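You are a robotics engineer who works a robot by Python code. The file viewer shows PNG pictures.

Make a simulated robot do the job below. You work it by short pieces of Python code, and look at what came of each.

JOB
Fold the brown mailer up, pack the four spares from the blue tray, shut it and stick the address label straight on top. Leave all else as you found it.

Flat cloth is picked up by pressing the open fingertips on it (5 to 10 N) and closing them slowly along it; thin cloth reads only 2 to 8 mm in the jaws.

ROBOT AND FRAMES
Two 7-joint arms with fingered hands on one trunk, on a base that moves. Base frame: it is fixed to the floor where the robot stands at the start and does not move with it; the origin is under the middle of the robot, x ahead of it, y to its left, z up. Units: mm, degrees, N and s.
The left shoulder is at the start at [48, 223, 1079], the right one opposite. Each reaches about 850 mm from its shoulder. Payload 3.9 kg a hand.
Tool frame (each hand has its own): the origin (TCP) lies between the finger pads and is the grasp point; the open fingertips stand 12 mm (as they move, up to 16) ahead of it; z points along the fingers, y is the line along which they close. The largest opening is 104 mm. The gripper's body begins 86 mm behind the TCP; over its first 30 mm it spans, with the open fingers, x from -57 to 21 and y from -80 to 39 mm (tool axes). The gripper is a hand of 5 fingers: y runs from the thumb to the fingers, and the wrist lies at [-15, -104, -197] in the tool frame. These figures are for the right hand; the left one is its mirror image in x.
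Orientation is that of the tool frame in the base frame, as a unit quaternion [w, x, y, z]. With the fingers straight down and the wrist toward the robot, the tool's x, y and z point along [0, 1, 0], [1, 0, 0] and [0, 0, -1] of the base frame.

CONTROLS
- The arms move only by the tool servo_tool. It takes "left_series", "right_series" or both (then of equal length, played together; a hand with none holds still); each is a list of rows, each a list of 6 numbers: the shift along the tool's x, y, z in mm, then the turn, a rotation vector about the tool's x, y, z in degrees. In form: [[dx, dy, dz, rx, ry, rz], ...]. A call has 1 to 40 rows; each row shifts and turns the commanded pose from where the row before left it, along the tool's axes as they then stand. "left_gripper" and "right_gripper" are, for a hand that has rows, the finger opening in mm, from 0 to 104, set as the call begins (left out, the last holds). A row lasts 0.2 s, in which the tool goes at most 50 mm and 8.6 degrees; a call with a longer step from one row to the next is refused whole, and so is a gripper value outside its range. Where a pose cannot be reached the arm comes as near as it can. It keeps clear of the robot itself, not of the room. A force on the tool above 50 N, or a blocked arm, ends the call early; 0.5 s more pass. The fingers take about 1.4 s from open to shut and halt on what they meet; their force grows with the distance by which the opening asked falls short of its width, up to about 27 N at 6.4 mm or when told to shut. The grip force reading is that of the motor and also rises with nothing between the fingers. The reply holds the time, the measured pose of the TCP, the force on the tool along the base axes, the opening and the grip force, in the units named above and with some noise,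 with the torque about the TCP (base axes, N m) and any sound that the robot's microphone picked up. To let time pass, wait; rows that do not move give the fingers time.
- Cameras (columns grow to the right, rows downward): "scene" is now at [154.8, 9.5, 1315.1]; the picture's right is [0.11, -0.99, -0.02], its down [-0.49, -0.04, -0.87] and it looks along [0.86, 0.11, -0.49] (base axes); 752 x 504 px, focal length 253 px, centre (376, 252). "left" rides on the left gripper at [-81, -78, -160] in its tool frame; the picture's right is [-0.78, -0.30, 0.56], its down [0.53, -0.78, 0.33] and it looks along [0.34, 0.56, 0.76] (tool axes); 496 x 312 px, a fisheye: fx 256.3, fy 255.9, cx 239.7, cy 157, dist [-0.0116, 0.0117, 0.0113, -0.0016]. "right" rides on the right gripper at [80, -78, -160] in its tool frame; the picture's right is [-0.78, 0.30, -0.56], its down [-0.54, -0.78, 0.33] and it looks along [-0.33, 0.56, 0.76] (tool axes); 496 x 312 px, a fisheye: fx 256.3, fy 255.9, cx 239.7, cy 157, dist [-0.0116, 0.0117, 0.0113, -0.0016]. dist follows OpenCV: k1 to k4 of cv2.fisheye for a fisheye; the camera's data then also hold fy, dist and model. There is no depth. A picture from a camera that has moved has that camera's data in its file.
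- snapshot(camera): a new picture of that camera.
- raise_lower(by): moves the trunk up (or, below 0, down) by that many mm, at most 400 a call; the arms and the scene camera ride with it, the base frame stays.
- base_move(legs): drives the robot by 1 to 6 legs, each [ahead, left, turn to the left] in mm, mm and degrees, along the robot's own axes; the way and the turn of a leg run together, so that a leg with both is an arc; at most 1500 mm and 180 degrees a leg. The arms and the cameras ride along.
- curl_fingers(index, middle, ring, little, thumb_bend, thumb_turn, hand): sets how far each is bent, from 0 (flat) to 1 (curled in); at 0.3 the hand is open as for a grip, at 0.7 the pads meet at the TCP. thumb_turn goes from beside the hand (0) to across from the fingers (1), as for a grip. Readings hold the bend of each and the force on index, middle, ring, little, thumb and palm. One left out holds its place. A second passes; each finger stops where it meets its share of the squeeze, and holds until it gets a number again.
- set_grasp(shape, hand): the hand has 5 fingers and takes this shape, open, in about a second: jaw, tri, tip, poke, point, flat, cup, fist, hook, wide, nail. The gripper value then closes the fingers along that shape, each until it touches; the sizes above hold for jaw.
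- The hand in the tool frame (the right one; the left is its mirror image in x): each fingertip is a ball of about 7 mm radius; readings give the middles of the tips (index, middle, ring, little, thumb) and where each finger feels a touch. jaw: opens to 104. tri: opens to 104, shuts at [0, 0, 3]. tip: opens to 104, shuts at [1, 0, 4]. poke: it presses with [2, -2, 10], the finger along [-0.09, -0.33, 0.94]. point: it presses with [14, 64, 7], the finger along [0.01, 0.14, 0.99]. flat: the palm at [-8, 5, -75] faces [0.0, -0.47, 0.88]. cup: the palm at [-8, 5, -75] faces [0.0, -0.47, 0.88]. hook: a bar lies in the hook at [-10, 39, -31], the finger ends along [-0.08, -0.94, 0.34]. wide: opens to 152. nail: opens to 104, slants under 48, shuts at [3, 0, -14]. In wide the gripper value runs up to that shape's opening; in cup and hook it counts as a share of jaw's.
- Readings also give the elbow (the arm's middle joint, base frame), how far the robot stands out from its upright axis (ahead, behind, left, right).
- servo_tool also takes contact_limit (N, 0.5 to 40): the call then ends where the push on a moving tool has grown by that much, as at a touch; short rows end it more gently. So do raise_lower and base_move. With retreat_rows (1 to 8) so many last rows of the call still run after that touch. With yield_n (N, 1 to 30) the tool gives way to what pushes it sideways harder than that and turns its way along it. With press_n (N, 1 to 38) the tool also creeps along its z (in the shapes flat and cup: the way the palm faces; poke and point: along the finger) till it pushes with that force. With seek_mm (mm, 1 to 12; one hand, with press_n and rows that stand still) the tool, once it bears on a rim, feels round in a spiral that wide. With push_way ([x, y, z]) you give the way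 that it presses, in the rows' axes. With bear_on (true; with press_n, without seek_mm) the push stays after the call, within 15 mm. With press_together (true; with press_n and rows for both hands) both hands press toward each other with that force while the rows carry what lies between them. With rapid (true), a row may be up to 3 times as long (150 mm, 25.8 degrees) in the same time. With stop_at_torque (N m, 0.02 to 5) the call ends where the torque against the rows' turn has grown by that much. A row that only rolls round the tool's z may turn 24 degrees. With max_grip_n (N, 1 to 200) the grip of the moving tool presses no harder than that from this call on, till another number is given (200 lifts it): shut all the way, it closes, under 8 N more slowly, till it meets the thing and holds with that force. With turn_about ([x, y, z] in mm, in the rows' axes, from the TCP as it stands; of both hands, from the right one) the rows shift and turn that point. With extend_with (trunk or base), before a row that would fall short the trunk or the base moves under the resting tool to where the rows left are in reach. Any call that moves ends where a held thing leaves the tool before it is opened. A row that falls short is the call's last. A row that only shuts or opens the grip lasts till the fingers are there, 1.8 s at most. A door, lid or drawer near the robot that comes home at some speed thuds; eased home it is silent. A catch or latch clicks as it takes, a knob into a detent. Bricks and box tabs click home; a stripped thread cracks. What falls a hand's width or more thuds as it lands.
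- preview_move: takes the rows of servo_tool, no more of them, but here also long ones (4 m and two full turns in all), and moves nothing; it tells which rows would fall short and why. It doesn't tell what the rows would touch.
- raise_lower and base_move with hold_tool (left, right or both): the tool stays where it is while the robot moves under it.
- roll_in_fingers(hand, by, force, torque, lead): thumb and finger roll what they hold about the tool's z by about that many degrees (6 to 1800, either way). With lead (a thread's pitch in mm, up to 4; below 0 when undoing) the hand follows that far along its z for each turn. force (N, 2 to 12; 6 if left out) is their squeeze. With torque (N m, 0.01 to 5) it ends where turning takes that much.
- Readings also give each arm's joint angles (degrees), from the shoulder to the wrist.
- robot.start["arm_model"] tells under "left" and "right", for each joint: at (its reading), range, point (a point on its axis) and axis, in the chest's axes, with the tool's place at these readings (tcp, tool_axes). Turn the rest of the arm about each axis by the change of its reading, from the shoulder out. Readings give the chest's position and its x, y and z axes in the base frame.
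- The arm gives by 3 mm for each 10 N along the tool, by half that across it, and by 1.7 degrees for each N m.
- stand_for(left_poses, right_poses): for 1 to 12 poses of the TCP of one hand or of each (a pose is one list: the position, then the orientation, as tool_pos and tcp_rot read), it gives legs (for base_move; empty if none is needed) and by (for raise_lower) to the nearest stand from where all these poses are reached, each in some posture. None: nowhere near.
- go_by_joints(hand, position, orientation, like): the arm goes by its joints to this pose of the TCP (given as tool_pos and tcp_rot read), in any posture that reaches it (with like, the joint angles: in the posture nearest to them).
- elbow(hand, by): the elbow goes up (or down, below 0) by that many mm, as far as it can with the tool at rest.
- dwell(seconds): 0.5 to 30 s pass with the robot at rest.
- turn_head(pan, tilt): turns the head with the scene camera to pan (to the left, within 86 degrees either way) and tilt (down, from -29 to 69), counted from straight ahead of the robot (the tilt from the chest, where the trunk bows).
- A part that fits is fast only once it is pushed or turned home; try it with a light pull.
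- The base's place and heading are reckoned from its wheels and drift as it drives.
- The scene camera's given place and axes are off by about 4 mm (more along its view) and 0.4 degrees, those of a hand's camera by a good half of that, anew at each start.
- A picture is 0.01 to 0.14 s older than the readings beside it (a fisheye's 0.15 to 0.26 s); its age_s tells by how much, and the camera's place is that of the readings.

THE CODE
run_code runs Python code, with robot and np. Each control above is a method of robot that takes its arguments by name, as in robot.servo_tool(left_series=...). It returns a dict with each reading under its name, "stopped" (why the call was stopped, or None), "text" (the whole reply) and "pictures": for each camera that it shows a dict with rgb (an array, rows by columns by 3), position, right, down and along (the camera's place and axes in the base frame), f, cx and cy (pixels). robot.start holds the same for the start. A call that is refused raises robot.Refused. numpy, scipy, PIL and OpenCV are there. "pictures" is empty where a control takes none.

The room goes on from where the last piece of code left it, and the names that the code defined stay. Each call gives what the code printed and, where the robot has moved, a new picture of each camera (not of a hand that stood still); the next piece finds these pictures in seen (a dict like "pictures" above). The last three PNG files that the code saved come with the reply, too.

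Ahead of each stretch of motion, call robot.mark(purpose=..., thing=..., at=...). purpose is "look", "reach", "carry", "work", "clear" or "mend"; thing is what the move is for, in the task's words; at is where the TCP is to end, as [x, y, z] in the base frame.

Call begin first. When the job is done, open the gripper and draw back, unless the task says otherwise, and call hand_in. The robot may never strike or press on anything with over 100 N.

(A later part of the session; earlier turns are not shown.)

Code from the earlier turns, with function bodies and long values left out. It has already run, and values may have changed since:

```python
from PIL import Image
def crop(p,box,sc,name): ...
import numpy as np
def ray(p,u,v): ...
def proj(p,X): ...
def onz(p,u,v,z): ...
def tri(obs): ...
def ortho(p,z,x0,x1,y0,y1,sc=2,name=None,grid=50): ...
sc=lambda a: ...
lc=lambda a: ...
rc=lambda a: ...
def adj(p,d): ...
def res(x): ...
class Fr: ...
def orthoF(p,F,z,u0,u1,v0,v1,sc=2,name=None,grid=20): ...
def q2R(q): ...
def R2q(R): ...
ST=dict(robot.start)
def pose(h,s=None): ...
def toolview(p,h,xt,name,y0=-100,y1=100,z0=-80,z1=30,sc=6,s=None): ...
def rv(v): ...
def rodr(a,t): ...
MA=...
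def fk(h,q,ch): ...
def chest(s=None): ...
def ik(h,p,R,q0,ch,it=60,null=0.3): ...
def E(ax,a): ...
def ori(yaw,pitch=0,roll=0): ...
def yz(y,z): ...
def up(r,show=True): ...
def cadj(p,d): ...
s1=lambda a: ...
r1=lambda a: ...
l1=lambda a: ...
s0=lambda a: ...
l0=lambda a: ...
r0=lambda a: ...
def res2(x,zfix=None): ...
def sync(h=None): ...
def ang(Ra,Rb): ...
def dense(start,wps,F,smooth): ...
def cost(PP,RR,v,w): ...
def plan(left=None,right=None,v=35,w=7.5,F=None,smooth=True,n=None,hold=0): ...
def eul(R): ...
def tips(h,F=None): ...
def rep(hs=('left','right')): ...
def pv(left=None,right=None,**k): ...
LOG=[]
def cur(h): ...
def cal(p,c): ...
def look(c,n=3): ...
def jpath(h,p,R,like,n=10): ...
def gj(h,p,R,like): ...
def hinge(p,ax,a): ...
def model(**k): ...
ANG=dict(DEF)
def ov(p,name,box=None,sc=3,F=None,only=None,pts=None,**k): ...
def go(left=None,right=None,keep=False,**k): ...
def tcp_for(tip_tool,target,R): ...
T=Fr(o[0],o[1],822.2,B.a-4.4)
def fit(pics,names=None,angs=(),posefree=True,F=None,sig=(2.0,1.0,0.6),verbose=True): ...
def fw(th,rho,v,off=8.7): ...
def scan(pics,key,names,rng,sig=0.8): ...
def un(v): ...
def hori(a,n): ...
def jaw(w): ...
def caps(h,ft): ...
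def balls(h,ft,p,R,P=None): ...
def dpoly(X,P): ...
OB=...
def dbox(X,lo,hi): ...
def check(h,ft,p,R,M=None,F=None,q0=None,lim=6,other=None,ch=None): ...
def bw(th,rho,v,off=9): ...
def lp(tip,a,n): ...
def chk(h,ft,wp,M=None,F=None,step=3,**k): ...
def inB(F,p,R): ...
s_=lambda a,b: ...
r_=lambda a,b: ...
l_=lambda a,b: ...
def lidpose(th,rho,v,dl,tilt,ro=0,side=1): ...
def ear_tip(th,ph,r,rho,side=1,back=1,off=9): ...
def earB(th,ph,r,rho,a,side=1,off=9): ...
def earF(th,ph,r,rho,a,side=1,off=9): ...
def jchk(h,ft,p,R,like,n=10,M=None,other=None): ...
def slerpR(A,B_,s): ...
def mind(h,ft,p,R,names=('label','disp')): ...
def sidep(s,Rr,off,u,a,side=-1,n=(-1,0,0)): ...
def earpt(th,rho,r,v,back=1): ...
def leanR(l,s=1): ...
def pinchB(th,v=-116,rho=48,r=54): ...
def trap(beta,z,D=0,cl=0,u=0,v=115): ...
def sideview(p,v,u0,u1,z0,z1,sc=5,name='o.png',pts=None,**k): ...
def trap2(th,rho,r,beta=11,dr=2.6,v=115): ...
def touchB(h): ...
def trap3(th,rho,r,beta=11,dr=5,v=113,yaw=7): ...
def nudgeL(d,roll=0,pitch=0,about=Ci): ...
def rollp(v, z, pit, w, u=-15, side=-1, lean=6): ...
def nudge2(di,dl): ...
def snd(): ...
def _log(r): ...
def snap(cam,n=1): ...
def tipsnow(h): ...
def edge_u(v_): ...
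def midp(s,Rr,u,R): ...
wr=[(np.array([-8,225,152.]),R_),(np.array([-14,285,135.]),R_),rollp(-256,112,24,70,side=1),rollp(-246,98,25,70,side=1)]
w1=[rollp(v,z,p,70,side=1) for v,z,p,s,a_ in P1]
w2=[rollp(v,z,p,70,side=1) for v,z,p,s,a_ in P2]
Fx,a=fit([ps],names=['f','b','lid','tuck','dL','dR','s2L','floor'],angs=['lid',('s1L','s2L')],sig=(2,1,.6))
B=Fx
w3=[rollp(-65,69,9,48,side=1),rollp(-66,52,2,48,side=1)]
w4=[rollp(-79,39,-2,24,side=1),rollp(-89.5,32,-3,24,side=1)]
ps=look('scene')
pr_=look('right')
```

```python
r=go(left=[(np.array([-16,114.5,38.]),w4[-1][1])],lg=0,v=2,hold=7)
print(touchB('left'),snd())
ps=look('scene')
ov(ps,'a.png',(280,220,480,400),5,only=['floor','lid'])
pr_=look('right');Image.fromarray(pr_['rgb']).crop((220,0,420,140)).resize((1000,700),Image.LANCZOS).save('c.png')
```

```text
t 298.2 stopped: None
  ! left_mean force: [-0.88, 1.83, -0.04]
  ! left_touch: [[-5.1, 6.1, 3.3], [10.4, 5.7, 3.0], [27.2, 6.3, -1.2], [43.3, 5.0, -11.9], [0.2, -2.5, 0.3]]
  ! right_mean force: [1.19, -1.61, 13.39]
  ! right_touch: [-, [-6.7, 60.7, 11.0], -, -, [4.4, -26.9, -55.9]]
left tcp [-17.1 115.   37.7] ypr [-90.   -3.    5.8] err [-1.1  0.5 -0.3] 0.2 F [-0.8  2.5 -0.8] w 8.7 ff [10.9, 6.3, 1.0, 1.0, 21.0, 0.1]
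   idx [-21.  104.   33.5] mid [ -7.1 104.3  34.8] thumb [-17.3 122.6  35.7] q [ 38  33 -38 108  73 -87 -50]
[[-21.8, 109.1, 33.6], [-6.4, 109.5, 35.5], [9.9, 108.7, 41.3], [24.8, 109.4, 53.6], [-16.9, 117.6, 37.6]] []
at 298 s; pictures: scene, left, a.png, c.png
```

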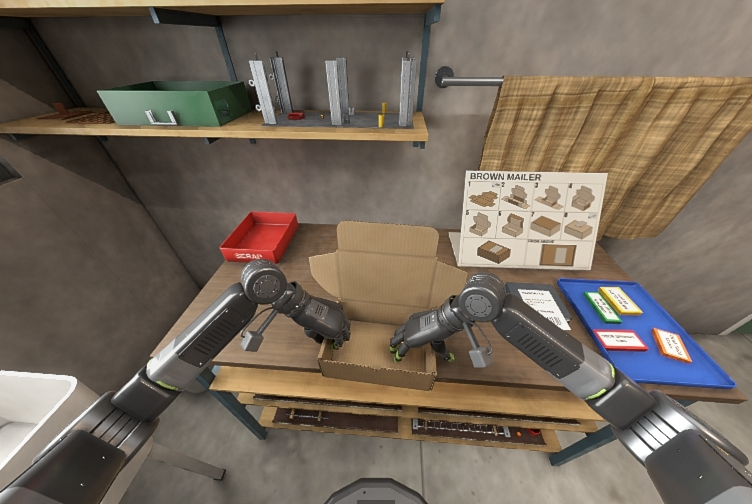

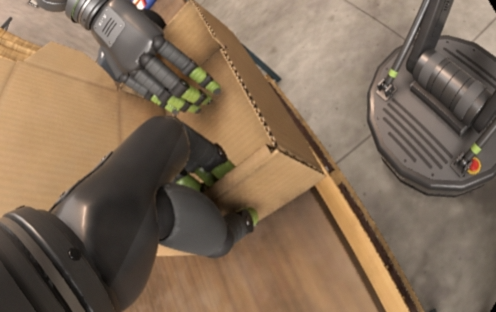

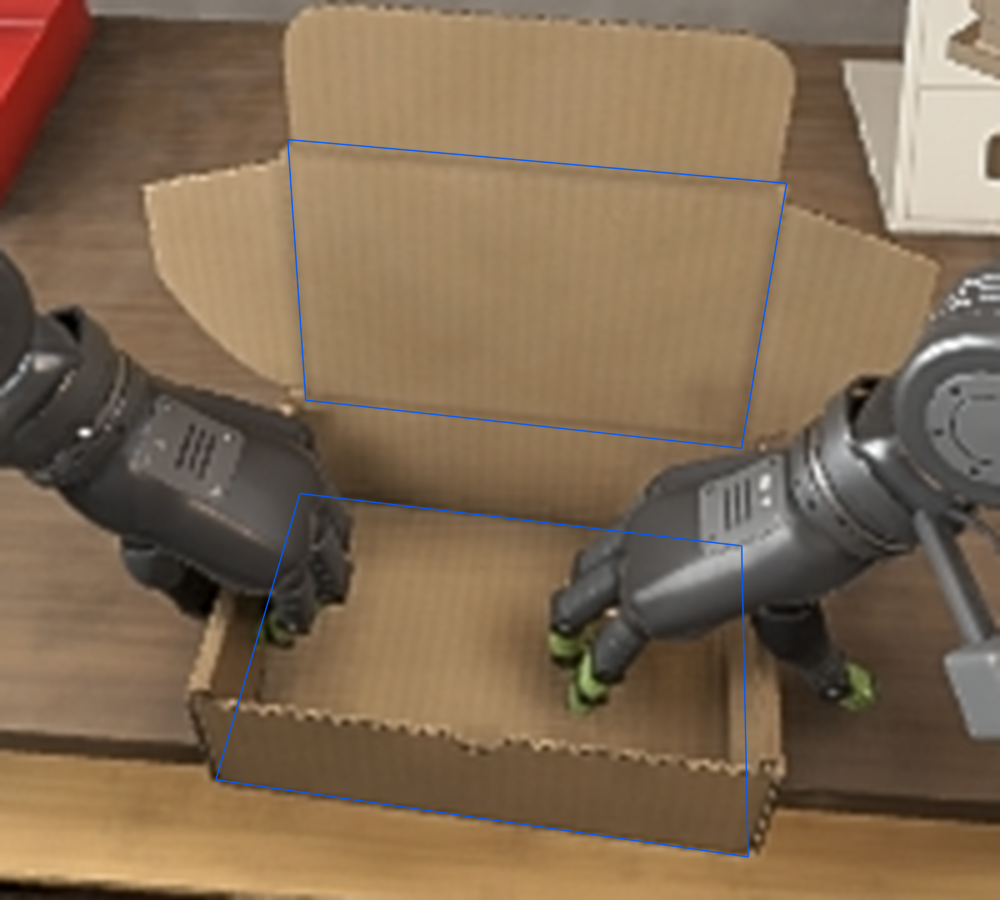

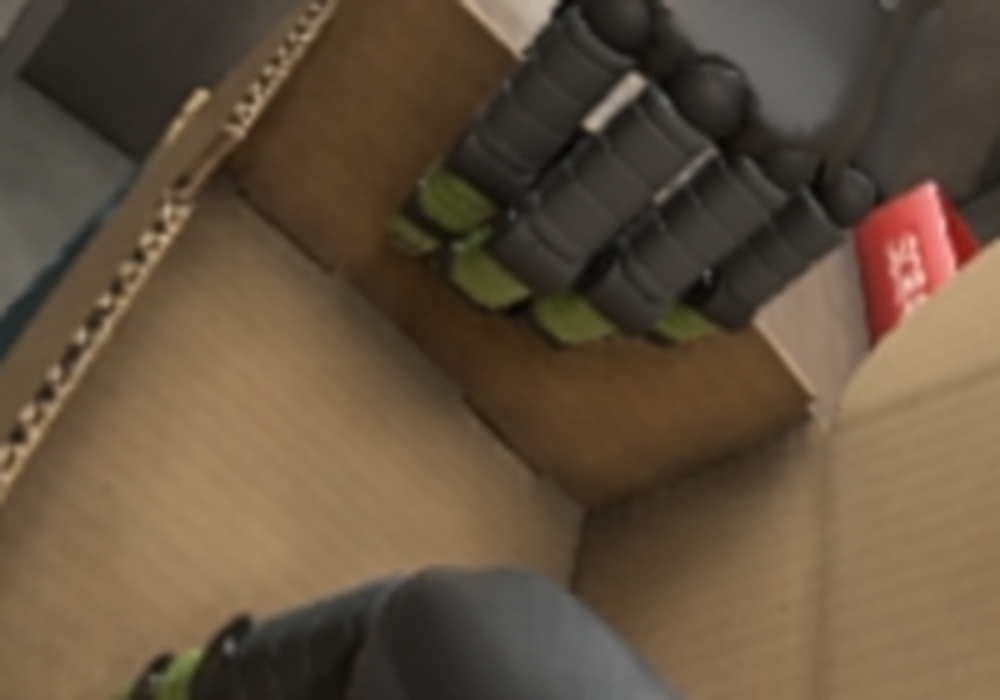

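```python
print([ (r['time_s'],[ (k,r[k]) for k in r if 'sound' in k or 'heard' in k]) for r in LOG[-14:]])
p,R=cur('left')
r=go(left=[(np.array([-17,115,34.]),w4[-1][1])],v=2,hold=2)
print(snd())
r=go(left=[(np.array([-17,113,36.]),w4[-1][1])],lg=40,v=2,hold=3)
print(snd())
pr_=look('right');Image.fromarray(pr_['rgb']).crop((220,0,420,140)).resize((1000,700),Image.LANCZOS).save('c.png')
```

```text
[(250.0, []), (255.2, []), (259.5, []), (266.4, []), (279.5, []), (281.2, []), (282.4, []), (283.5, []), (285.5, []), (288.2, []), (290.7, []), (293.2, []), (295.6, []), (298.2, [])]
t 299.3 stopped: None
  ! left_mean force: [-0.65, 0.97, 3.81]
  ! left_touch: [[-5.3, 6.9, 2.7], [10.6, 6.0, 2.5], [26.9, 6.0, -0.6], [41.3, 5.2, -12.1], [0.2, -3.6, 0.9]]
  ! right_mean force: [1.27, -1.14, 13.48]
  ! right_touch: [-, [-6.6, 62.1, 11.4], -, -, [3.9, -26.9, -55.9]]
left tcp [-17.1 114.8  37.2] ypr [-90.   -2.8   6. ] err [-0.1 -0.2  3.2] 0.2 F [-0.2  0.3  3.8] w 8.6 ff [11.0, 8.0, 0.8, 1.6, 22.8, 0.0]
   idx [-22.8 103.9  33.4] mid [ -5.9 104.   36.4] thumb [-17.3 122.4  35.1] q [ 38  33 -38 107  73 -87 -51]
[]
t 301.3 stopped: None
  ! left_mean force: [0.2, 0.25, 0.11]
  ! right_mean force: [1.14, -0.91, 13.54]
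  ! right_touch: [-, [-7.1, 62.4, 11.2], -, -, [4.1, -26.6, -56.3]]
left tcp [-17.9 112.2  33.7] ypr [-89.9  -3.1   6. ] err [-0.9 -0.8 -2.3] 0.1 F [-0.2  0.3 -0.9] w 38.9 ff [0.0, 0.0, 0.1, 0.0, 0.0, 0.0]
   idx [-22.2  86.4  27.9] mid [-6.2 85.  29.4] thumb [-18.2 140.6  32.2] q [ 38  33 -38 107  73 -86 -51]
[]
at 301 s; pictures: scene, left, c.png
```

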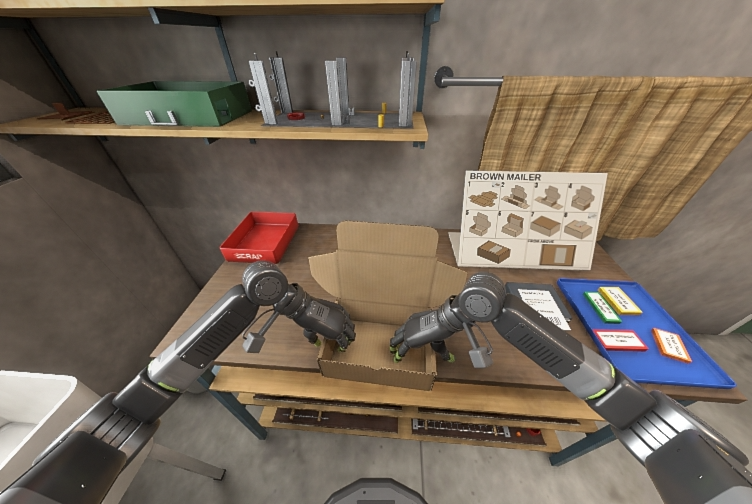

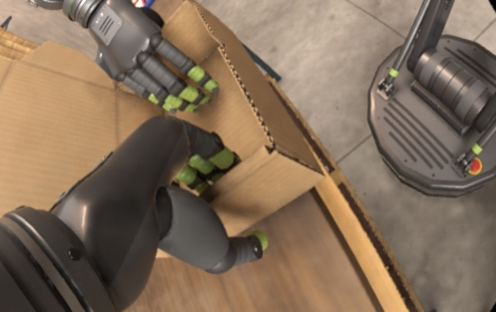

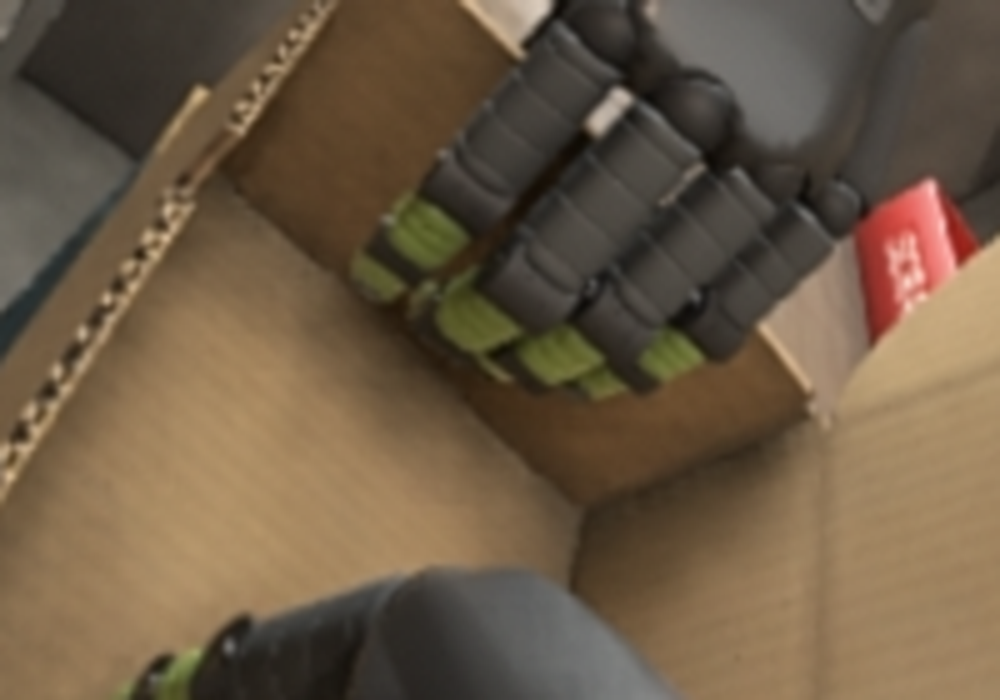

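```python
pr_=look('right',10);ps=look('scene',6);pl_=look('left',6)
def enh(p,box,sc,name,g=1.0):
    a=np.array(Image.fromarray(p['rgb']).crop(box).resize(((box[2]-box[0])*sc,(box[3]-box[1])*sc),Image.BICUBIC)).astype(float)
    lo,hi=np.percentile(a,1),np.percentile(a,97);a=np.clip((a-lo)/(hi-lo),0,1)**g*255;Image.fromarray(a.astype(np.uint8)).save(name)
enh(pr_,(245,10,365,120),9,'a.png',0.7)
enh(ps,(305,310,385,395),12,'b.png',0.8)
enh(pl_,(150,20,340,230),5,'c.png',0.8)
```

```text
at 301 s; pictures: a.png, b.png, c.png
```

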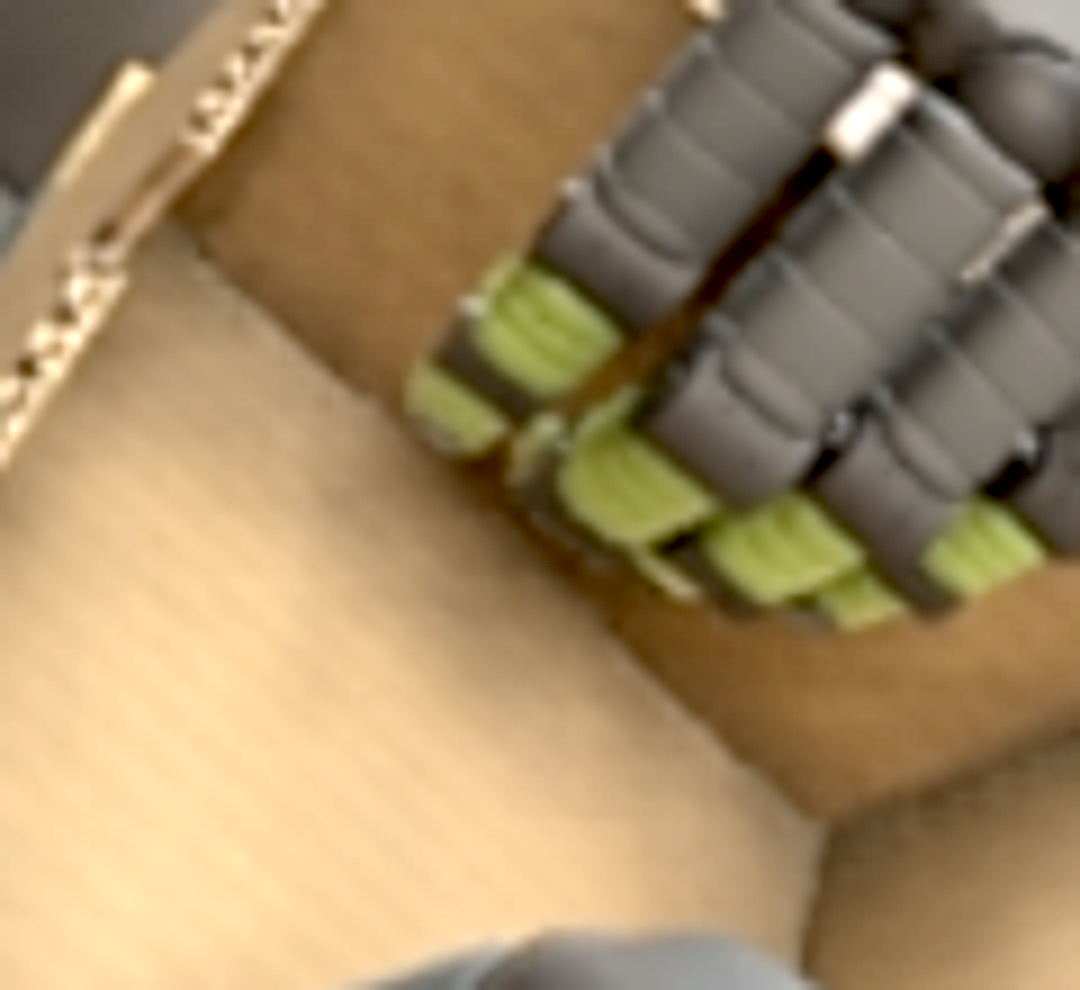

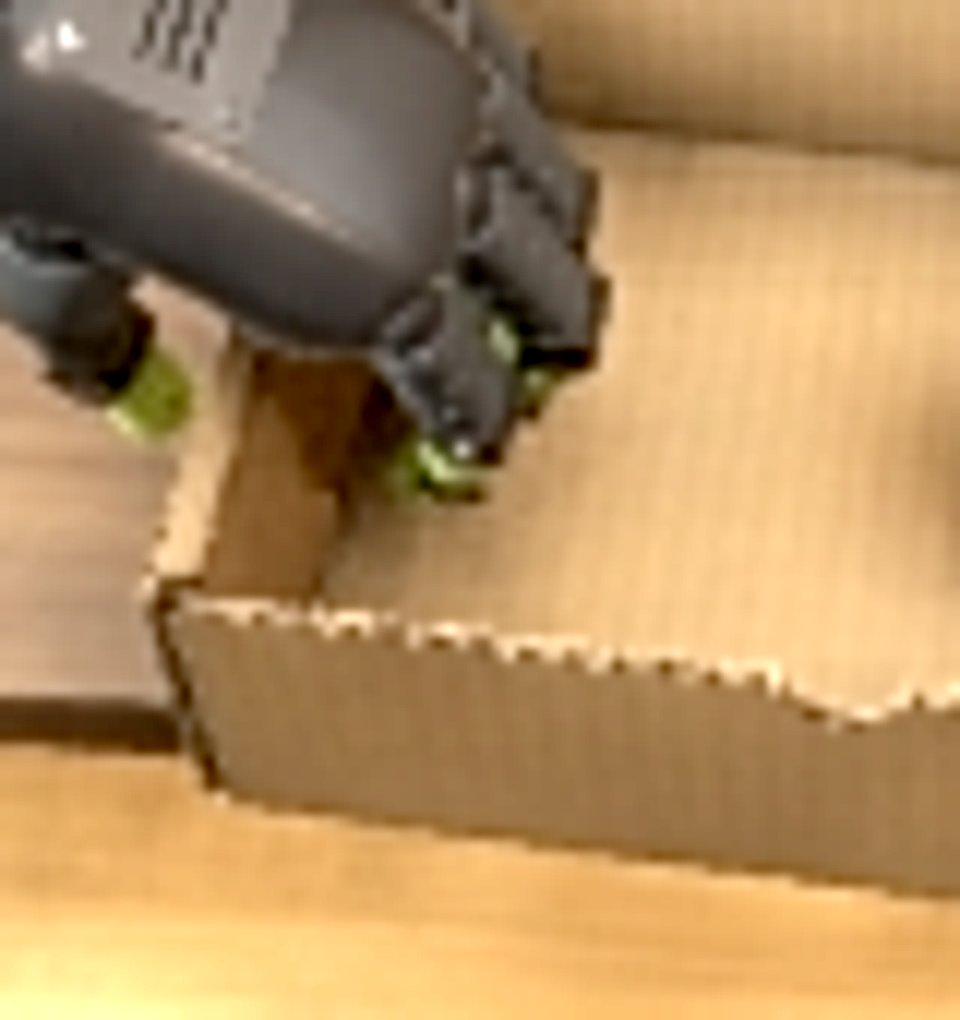

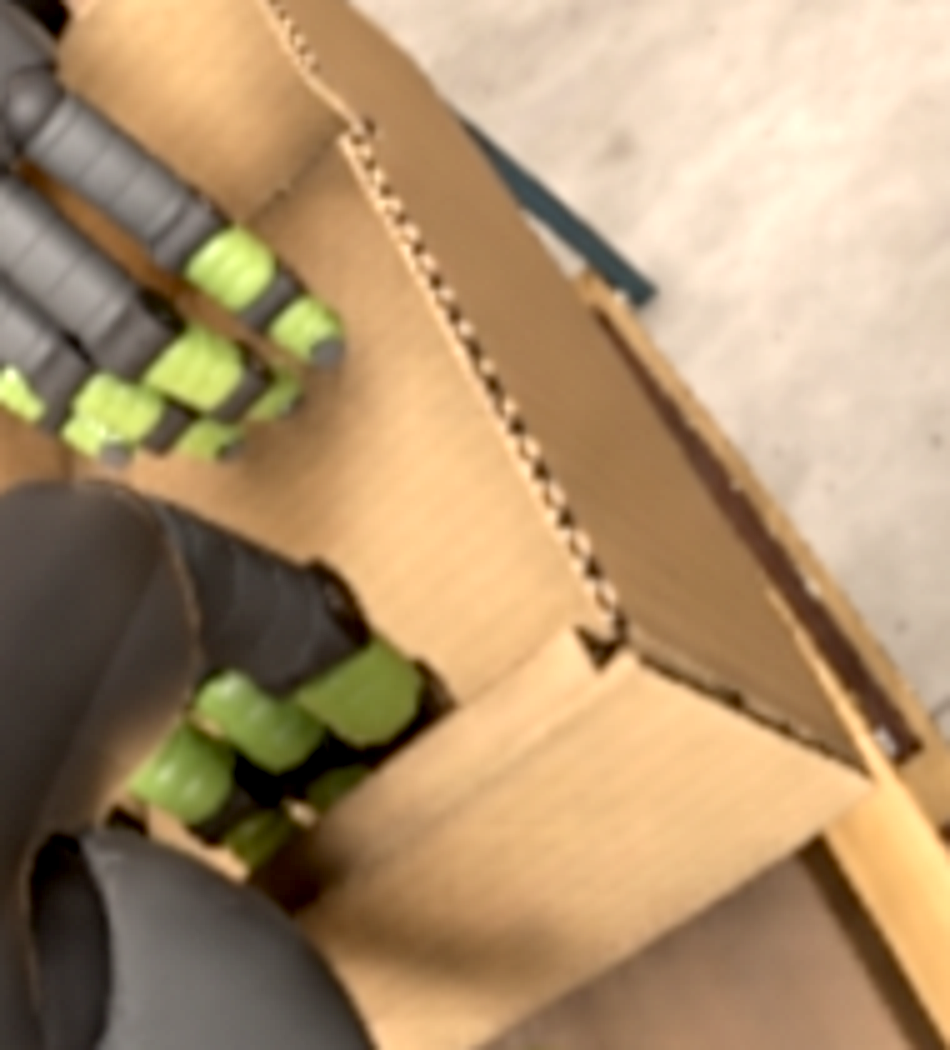

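```python
Fx,a=fit([ps],names=['f','b','lid','tuck','dL','dR','floor'],angs=['lid','b','f'],sig=(1,.6))
B=Fx;ANG.update(a);ANG.update(s1L=90,s2L=90,sL=90)
Rp=rodr(np.array([0,-1.,0]),np.radians(3))@ori(-90,3,0)
tipm=np.array([11.2,27,3.9])
pp=lambda v,z:(np.array([4,v,z])-Rp@tipm,Rp)
p,R=cur('left');print(p,pp(112,90)[0])
robot.mark(purpose="work",thing="left double wall of the mailer (press its tabs home)",at=B.w(pp(112,86)[0]).tolist())
r=go(left=[(p+[2,2,45],R),pp(101,99),pp(112,96)],v=20)
r=go(left=[pp(112,78)],v=4,contact_limit=10)
print(touchB('left'),snd())
```

```text
fit: T [50.1 -8.1  0. ] angle -3.05 {'lid': np.float64(-2.8), 'b': np.float64(86.9), 'f': np.float64(88.7)}
[-14.2 114.   36. ] [ -7.3 139.2  91.9]
t 302.8 stopped: None
  ! right_touch: [-, [-6.9, 61.5, 10.9], -, -, [4.3, -26.5, -55.4]]
left tcp [ -6.  139.6  99.1] ypr [-90.1   3.    2.9] err [1.3 0.4 1.2] 0.1 F [ 0.8 -0.7  0.5] w 38.9 ff [0.1, 0.0, 0.1, 0.1, 0.0, 0.0]
   idx [-10.8 113.4  96.3] mid [  5.2 111.9  97.1] thumb [ -6.1 167.7  94.6] q [ 43  35 -31 104  85 -92 -50]
t 304.4 stopped: stopped in row 5 (left hand): the force on the tool changed by as much as was asked; the commanded pose now lies on the row's line, as far along as the tool got
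  ! left_touch: [-, [7.4, 26.8, 12.4], -, -, -]
  ! right_touch: [-, [-6.9, 62.2, 11.5], -, -, [5.1, -25.2, -56.0]]
  ! heard: click, click
left tcp [ -5.5 138.9  89.3] ypr [-90.    3.1   3.1] err [ 1.8 -0.3  9.4] 0.1 F [ 0.9 -0.5  2.1] w 40.5 ff [0.1, 2.4, 0.0, 0.1, 0.0, 0.0]
   idx [-12.  110.3  86.2] mid [  5.7 111.2  87.4] thumb [ -5.7 166.9  84.8] q [ 42  35 -31 104  85 -91 -51]
[None, [2.4, 111.4, 78.8], None, None, None] ['heard: click, click']
at 304 s; pictures: scene, left
```

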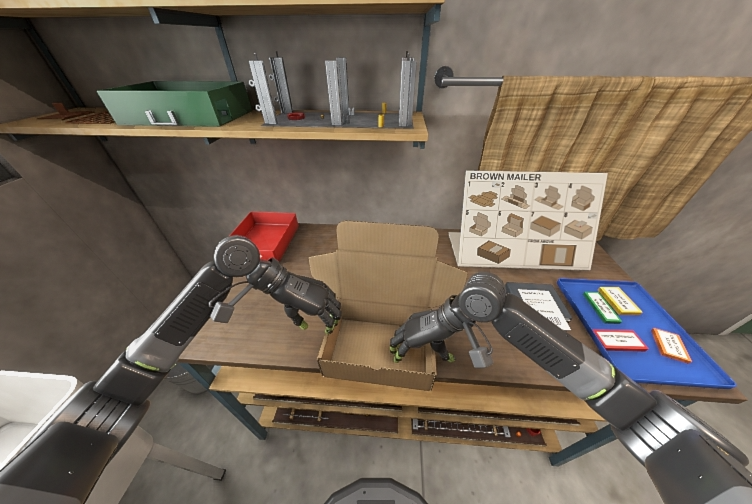

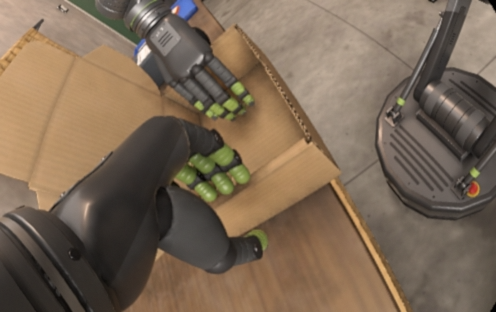

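```python
ps=look('scene',10);S3=ps
print(OB)
enh(ps,(550,270,745,395),6,'a.png',1.0)
```

```text
{'disp': ([128, -462, -2], [265, -343, 74]), 'label': ([95, -445, 70], [130, -358, 78]), 'bin': ([335, 335, -2], [560, 540, 70]), 'card': ([365, -700, -2], [520, -230, 270]), 'tray': ([20, -790, -2], [380, -530, 18]), 'table': ([0, -900, -40], [580, 520, -2.3])}
at 304 s; pictures: a.png
```

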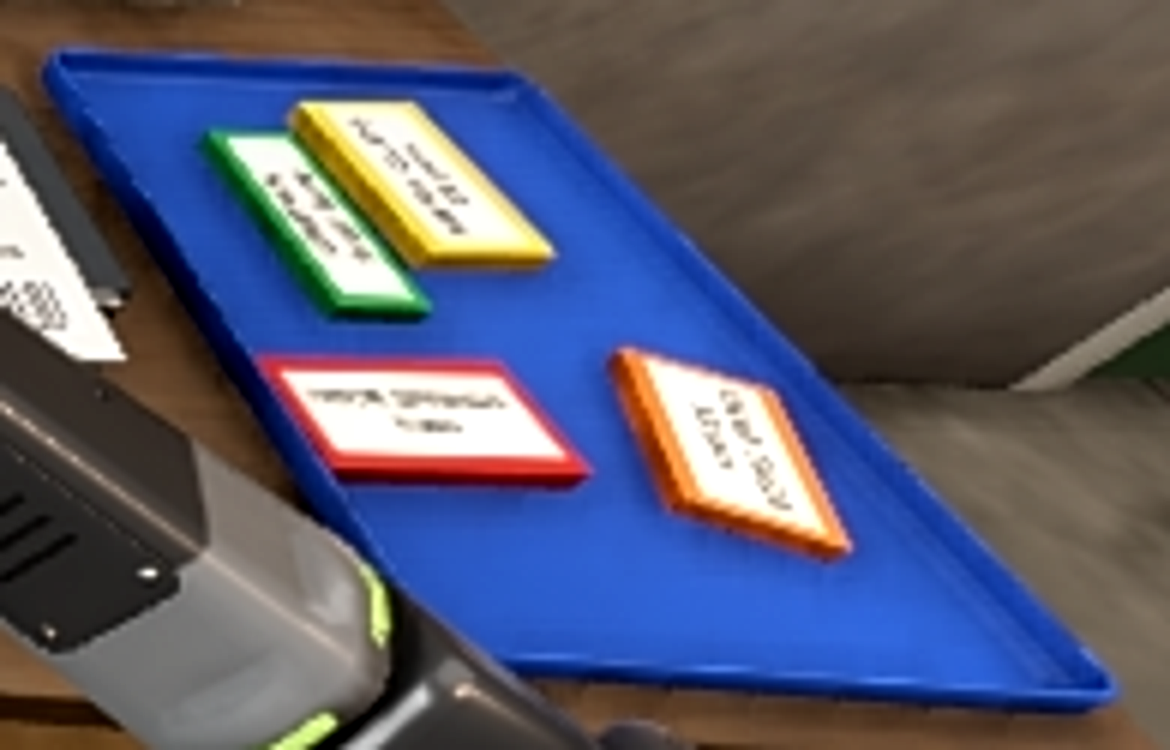

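```python
C={'red':[(257,358),(500,358),(593,470),(338,462)],'orange':[(625,347),(775,388),(852,547),(682,498)],'green':[(208,130),(297,132),(430,306),(334,305)],'yellow':[(298,102),(414,100),(555,252),(425,253)]}
def px(x,y): return 550+x/6,270+y/6
for z in (10,15):
  for n,c in C.items():
    P=np.array([T.l(onz(S3,*px(*q),T.o[2]+z)) for q in c])
    e=np.roll(P,-1,0)-P
    print(z,n,np.round(P.mean(0)[:2]),np.round(np.linalg.norm(e,axis=1)),np.round(np.degrees(np.arctan2(e[:,1],e[:,0]))))
orthoF(S3,T,12,0,340,-800,-500,3,'a.png')
# heights from vertical edges
for n,(t,b) in {'red':((593,470),(582,487)),'orange':((682,498),(668,513)),'green':((334,305),(327,319)),'yellow':((425,253),(414,268)),'yellow2':((298,102),(290,123)),'green2':((208,130),(201,150)),'orange2':((625,347),(611,367))}.items():
    Pb=T.l(onz(S3,*px(*b),T.o[2]+0));zs=np.arange(0,30,.25);uv=proj(S3,T.w(np.c_[np.tile(Pb[:2],(len(zs),1)),zs]));print(n,zs[np.linalg.norm(uv-px(*t),axis=1).argmin()])
```

```text
10 red [ 120. -594.] [102.  50.  98.  47.] [ -86. -178.   92.    6.]
10 orange [ 114. -709.] [50. 75. 51. 75.] [-109.  158.   72.  -23.]
10 green [ 221. -611.] [ 42.  99.  41. 100.] [-88. 179.  93.  -0.]
10 yellow [ 249. -675.] [58. 91. 58. 90.] [ -85. -178.   95.    2.]
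15 red [ 116. -589.] [101.  50.  97.  47.] [ -86. -178.   92.    6.]
15 orange [ 111. -703.] [49. 74. 51. 75.] [-109.  158.   72.  -23.]
15 green [ 217. -606.] [42. 98. 41. 99.] [-88. 179.  93.  -0.]
15 yellow [ 245. -669.] [57. 90. 58. 89.] [ -85. -178.   95.    2.]
red 8.75
orange 8.75
green 7.75
yellow 9.5
yellow2 12.0
green2 11.5
orange2 11.0
at 304 s; pictures: a.png
```

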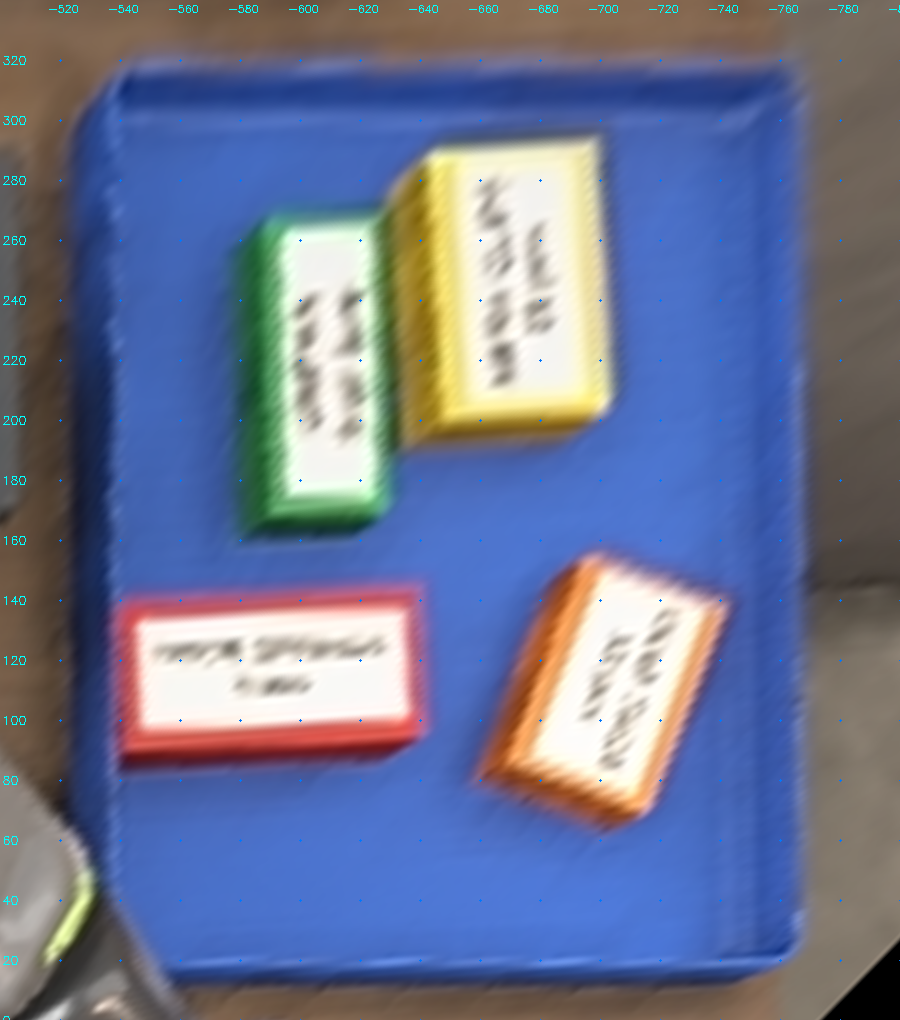

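```python
SP={'red':(118,-592,4),'orange':(112,-706,-21),'green':(219,-609,1),'yellow':(247,-672,3)}
def chs(a,l,turn=0,dz=0):
    c,Rc=chest();x,y,h=ST['robot x, y, heading'];o=np.array([x,y,0.]);Rh=E('z',h);Rt=E('z',turn)
    return o+Rh@[a,l,0]+Rt@(c-o)+[0,0,dz],Rt@Rc
def tryik(h,pT,RT,ch,q0):
    q,ep,er,P=ik(h,T.w(np.array(pT,float)),T.R@RT,q0,ch,it=80,null=.3);m=MA[h]['rng']
    return q,ep,er,np.min(np.minimum(q-m[:,0],m[:,1]-q))
qn=[45,30,0,80,70,-60,0]
for a,l,tn,dz in[(0,0,0,0),(30,-120,0,0),(30,-180,0,0),(30,-150,0,-60),(30,-240,0,0)]:
    ch=chs(a,l,tn,dz);print('base',a,l,tn,dz)
    for n,p,y in[('red',(118,-592,12),4),('orL',(112,-706,12),-21),('orW',(112,-706,12),-111),('grW',(219,-609,12),-89),('yeW',(247,-672,12),-87),('yeL',(247,-672,12),3),('box0',(150,0,12),0),('box0L',(150,48,12),0),('box90',(150,0,12),90),('box45',(150,0,12),45)]:
        q,ep,er,mg=tryik('right',p,ori(y),ch,qn);print('   %6s'%n,np.round(q).astype(int),'miss %.0f/%.0f margin %.0f'%(ep,er,mg))
```

```text
base 0 0 0 0
      red [  2  59  14  78  69 -60 -20] miss 0/0 margin 55
      orL [ 10  61  13  62  59 -57  -7] miss 0/0 margin 58
      orW [ 43  41  10  48 -14 -93  79] miss 0/0 margin 22
      grW [ 50  34  -3  46 -11 -86  71] miss 0/0 margin 29
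      yeW [ 75  34  -9   2 -16 -60  69] miss 14/1 margin 0
      yeL [ 72  46 -12   2  58 -56 -60] miss 32/2 margin 0
     box0 [ 42   9 -52  96   6 -93  56] miss 0/0 margin 22
    box0L [ 46   3 -57  88   6 -92  60] miss 0/0 margin 23
    box90 [ 55  18 -55  76  76 -72 -45] miss 0/0 margin 41
    box45 [ 46  20 -53  94  39 -70  13] miss 0/0 margin 43
base 30 -120 0 0
      red [-13  55  18 107  55 -62   4] miss 0/0 margin 37
      orL [-13  54  26  96  45 -64  17] miss 0/0 margin 48
      orW [  32   16   33   84  -42 -104   64] miss 0/0 margin 11
      grW [  36   17   10   77  -28 -102   67] miss 0/0 margin 13
      yeW [ 42  29   1  62 -14 -94  71] miss 0/0 margin 21
      yeL [ 29  53  -7  66  60 -61 -16] miss 0/0 margin 54
     box0 [ 48  -6 -65  83   5 -95  68] miss 0/0 margin 17
    box0L [ 55 -12 -71  72  10 -92  74] miss 0/0 margin 11
    box90 [ 58   5 -64  72  70 -66 -33] miss 0/0 margin 28
    box45 [ 52   6 -65  88  31 -71  27] miss 0/0 margin 29
base 30 -180 0 0
      red [-11  56  10 115  47 -63  17] miss 0/0 margin 29
      orL [-15  53  22 107  39 -67  28] miss 0/0 margin 37
      orW [ 39  -4  46  92 -64 -95  55] miss 0/0 margin 19
      grW [  36    5   15   82  -42 -103   63] miss 0/0 margin 12
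      yeW [  40   20    5   70  -24 -100   69] miss 0/0 margin 15
      yeL [ 25  53  -9  78  55 -61  -3] miss 0/0 margin 54
     box0 [ 56 -14 -72  70  11 -91  76] miss 0/0 margin 9
    box0L [ 65 -22 -84  56  24 -84  83] miss 0/0 margin 1
    box90 [ 62  -4 -68  62  71 -62 -32] miss 0/0 margin 19
    box45 [ 57  -3 -70  78  31 -68  32] miss 0/0 margin 20
base 30 -150 0 -60
      red [-13  62  20 115  57 -67  15] miss 0/0 margin 29
      orL [-16  59  30 106  48 -72  25] miss 0/0 margin 38
      orW [ 51  -3  53  92 -72 -92  45] miss 0/0 margin 20
      grW [ 46  -1  28  84 -55 -99  49] miss 0/0 margin 16
      yeW [  45   29   -1   71  -14 -105   68] miss 0/0 margin 10
      yeL [ 31  59 -11  77  61 -66  -5] miss 0/0 margin 49
     box0 [ 63  -8 -72  81  19 -99  77] miss 0/0 margin 15
    box0L [ 68 -16 -77  69  24 -94  80] miss 0/0 margin 7
    box90 [ 67   2 -67  72  74 -67 -26] miss 0/0 margin 25
    box45 [ 63   3 -70  87  39 -74  35] miss 0/0 margin 26
base 30 -240 0 0
      red [ -5  57  -2 122  39 -66  30] miss 0/0 margin 22
      orL [-15  54  14 116  34 -71  40] miss 0/0 margin 28
      orW [ 37 -12  42  98 -68 -97  57] miss 0/0 margin 11
      grW [  36   -7   18   85  -53 -102   62] miss 0/0 margin 13
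      yeW [  39    9   10   76  -36 -102   67] miss 0/0 margin 13
      yeL [ 24  52 -13  88  49 -63   8] miss 0/0 margin 52
     box0 [ 74 -23 -97  54  39 -80  92] miss 18/2 margin 0
    box0L [ 73 -23 -96  47  38 -82  94] miss 104/12 margin 0
    box90 [ 66 -15 -72  47  75 -58 -34] miss 0/0 margin 8
    box45 [ 62 -13 -76  65  34 -63  36] miss 0/0 margin 10
at 304 s; pictures: none, as the robot has not moved
```

```python
sync()
pR,RR_=cur('right');print(pR,eul(RR_))
def TB(p,R): return B.l(T.w(np.array(p,float))),B.R.T@T.R@R
wR=[(pR+[0,-3,60],RR_),(pR+[-4,-10,125],RR_)]
Rq=ori(-90,0,0)
wL=[(np.array([-5,132,98.]),Rp),(np.array([-4,116,92.]),Rq),(np.array([-4,114,56.]),Rq)]
chk('right',jaw(100),wR,step=2)
chk('left',jaw(40),wL,step=2)
wR2=[TB((40,-200,185),ori(70,5)),TB((55,-400,185),ori(30,0))]
pv(right=wR+wR2,left=wL)
```

```text
[ -12.  -100.9   18.3] [91.4 -6.2 -0.2]
   [ -12 -104   81] q [ 50  42 -50 116  79 -82 -24]  []
   [ -16 -111  143] q [ 62  46 -54 118  88 -82 -19]  []
   [ -4 114  56] q [ 48  35 -46 101  85 -84 -48]  []
[13, 13] every row is in reach
left fingertips at the last pose, as now bent (base frame): [[557.0, 132.0, 874.0], [575.0, 134.0, 874.0], [591.0, 134.0, 878.0], [607.0, 134.0, 890.0], [560.0, 188.0, 875.0]]
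right fingertips at the last pose, as now bent (base frame): [[667.0, -300.0, 1007.0], [678.0, -313.0, 1006.0], [689.0, -326.0, 1010.0], [695.0, -340.0, 1029.0], [574.0, -377.0, 1015.0]]
at 304 s; pictures: scene
```

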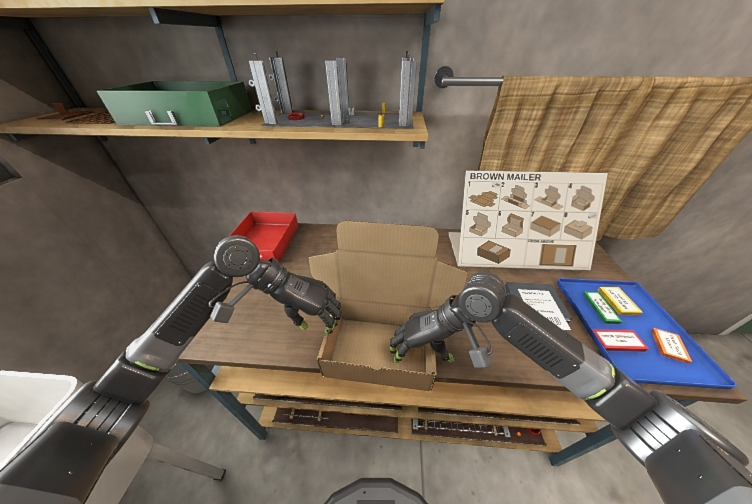

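```python
robot.mark(purpose="reach",thing="left wall of the mailer",at=B.w(wL[-1][0]).tolist())
r=go(left=wL,v=18,quiet=True)
r=go(left=[(wL[-1][0]+[0,0,.3],Rq)],right=wR,lg=0,rg=72,v=25,max_grip_n=12)
print(touchB('left'))
B2=Fr(*T.w([150,-25,0])[:2],B.o[2],T.a)
pL,RL=cur('left')
tgt=(B.l(B2.w(pL+[0,0,0.5])),B.R.T@B2.R@RL)
robot.mark(purpose="carry",thing="folded mailer (slide it fully onto the table)",at=B.w(tgt[0]).tolist())
r=go(left=[tgt],right=wR2,v=32)
B=B2
ps=look('scene')
Fx,a=fit([ps],names=['f','b','lid','tuck','dL','dR','floor'],angs=['lid','b','f'],sig=(2,1,.6))
ov(ps,'a.png',(280,190,500,380),5,F=Fx,**a)
```

```text
t 308.2 stopped: None
  ! left_touch: [[-5.9, 1.2, 5.0], [10.8, 1.0, 2.9], [27.2, 1.2, 0.3], [43.0, 0.2, -11.6], [-0.7, -9.0, 2.9]]
left tcp [ -4.5 114.6  55.4] ypr [-89.7  -0.1  -0.1] err [-0.5  0.6 -0.9] 0.4 F [-0.5 -0.1 -0.2] w 2.8 ff [7.5, 2.0, 0.4, 1.4, 11.4, 0.1]
   idx [-10.3 109.4  50. ] mid [  5.3 109.2  52.6] thumb [ -4.4 129.2  51.9] q [ 42  31 -37 101  80 -91 -49]
right tcp [ -16.6 -109.1  136.3] ypr [91.5 -8.3  0.4] err [-0.6  1.8 -7. ] 2.1 F [ 0.6 -0.2 -0.1] w 71.4 ff [0.0, 0.1, 0.0, 0.0, 0.1, 0.0]
   idx [-23.1 -67.4 125.5] mid [ -6.8 -66.4 126.6] thumb [ -15.  -153.1  139.1] q [ 52  37 -40 118  81 -95 -20]
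[[-10.5, 113.4, 50.4], [6.3, 113.7, 52.5], [22.7, 113.6, 55.0], [38.5, 114.7, 66.9], [-5.3, 123.6, 52.5]]
t 311.4 stopped: None
  ! left_touch: [[-5.6, 1.1, 3.4], [10.7, 0.5, 3.5], -, [41.9, -0.5, -11.8], [-2.2, -9.3, 3.6]]
left tcp [ 90.7 100.5  58.2] ypr [-87.1  -0.1   0.1] err [ 0.  -1.6  1.4] 0.3 F [-0.4  0.1 -1.1] w 2.8 ff [8.4, 1.7, 0.3, 1.1, 11.3, 0.1]
   idx [85.1 95.  52.8] mid [102.7  95.2  55. ] thumb [ 89.4 114.6  55.1] q [ 54  21 -39  78  77 -90 -57]
right tcp [  26.3 -391.9  185.2] ypr [33.2  0.1  0.2] err [ 0.5 -0.8  0.2] 0.2 F [-0.1  0.   1.2] w 71.4 ff [0.0, 0.1, 0.0, 0.0, 0.1, 0.0]
   idx [  59.3 -363.8  180.6] mid [  68.6 -377.3  181.8] thumb [ -10.2 -416.3  181.7] q [ -3  70  27 118  85 -80  -5]
fit: T [151.9 -16.6   0. ] angle 1.14 {'lid': np.float64(-0.4), 'b': np.float64(85.0), 'f': np.float64(89.9)}
at 311 s; pictures: scene, right, left, a.png
```

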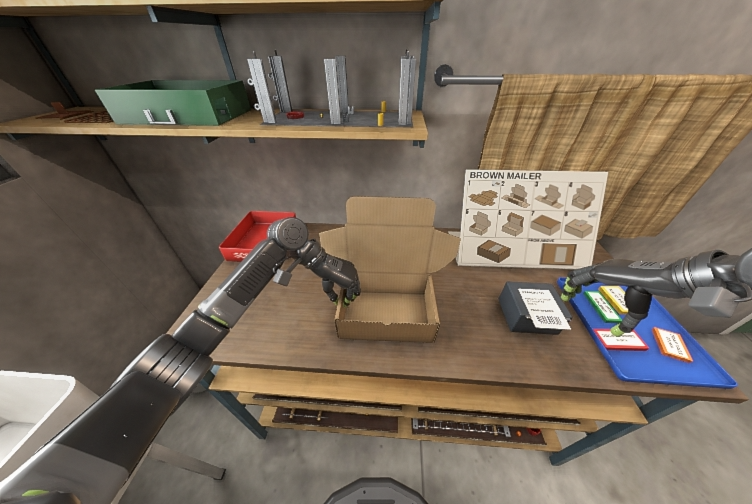

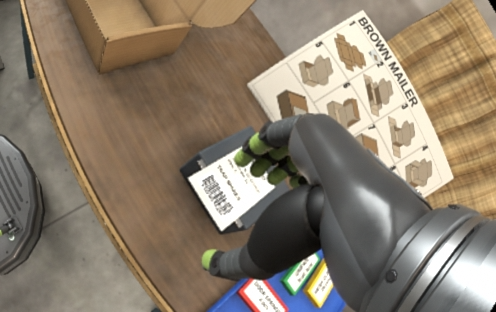

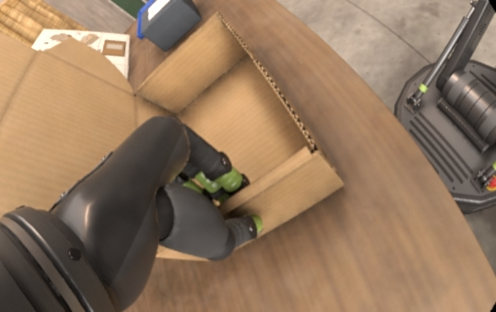

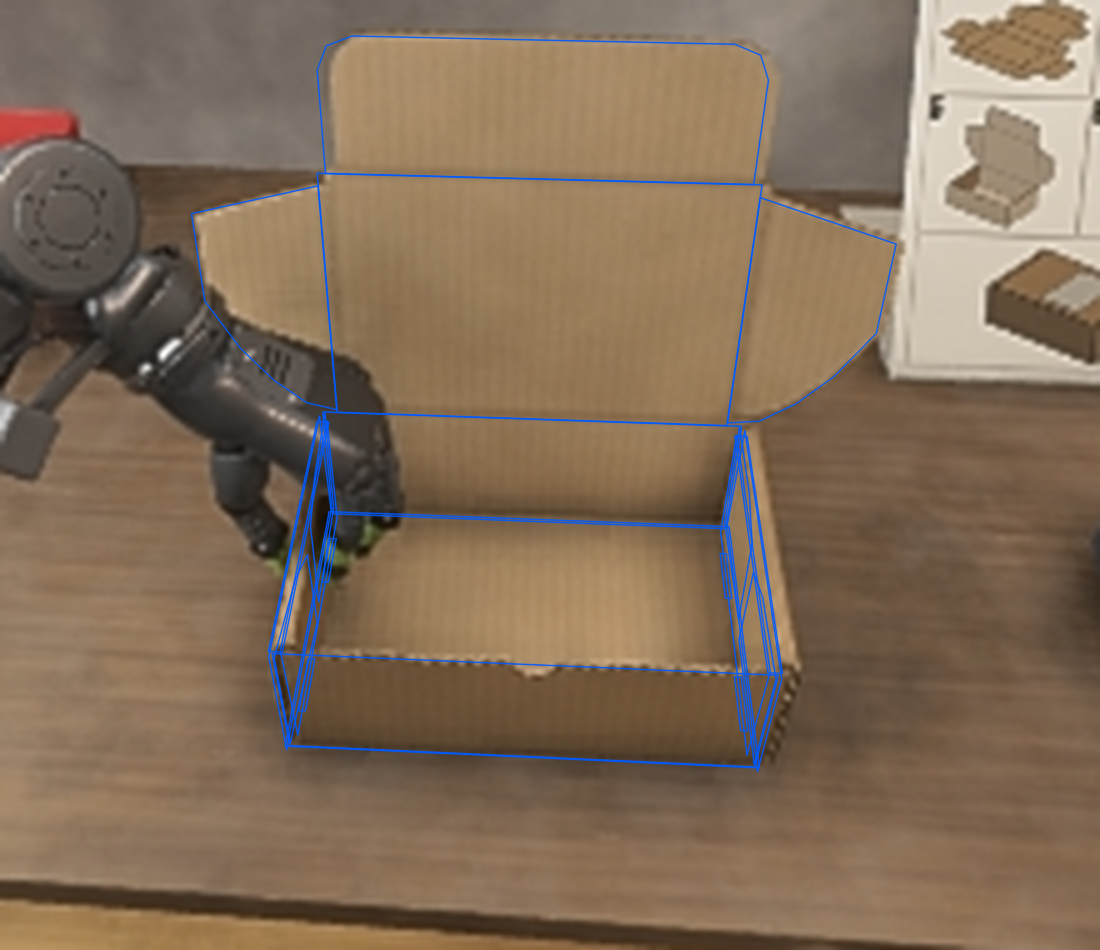

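```python
pr_=look('right',10);ps=look('scene',10);RL1=pr_;S4=ps
Fx,a=fit([ps],names=['f','b','lid','tuck','dL','dR'],angs=['lid','b'],sig=(1,.6),F=Fr(*T.w([151,-21.5,0])[:2],B.o[2],T.a+.7))
B=Fx;ANG.update(a)
ov(ps,'a.png',(280,190,500,380),5,only=['f','b','lid','tuck','dL','dR','sL','sR'])
crop(pr_,(165,110,305,250),7,'b.png');crop(ps,(490,270,590,345),10,'c.png')
```

```text
fit: T [154.8 -21.    0. ] angle 0.49 {'lid': np.float64(-1.9), 'b': np.float64(86.7)}
at 311 s; pictures: a.png, b.png, c.png
```

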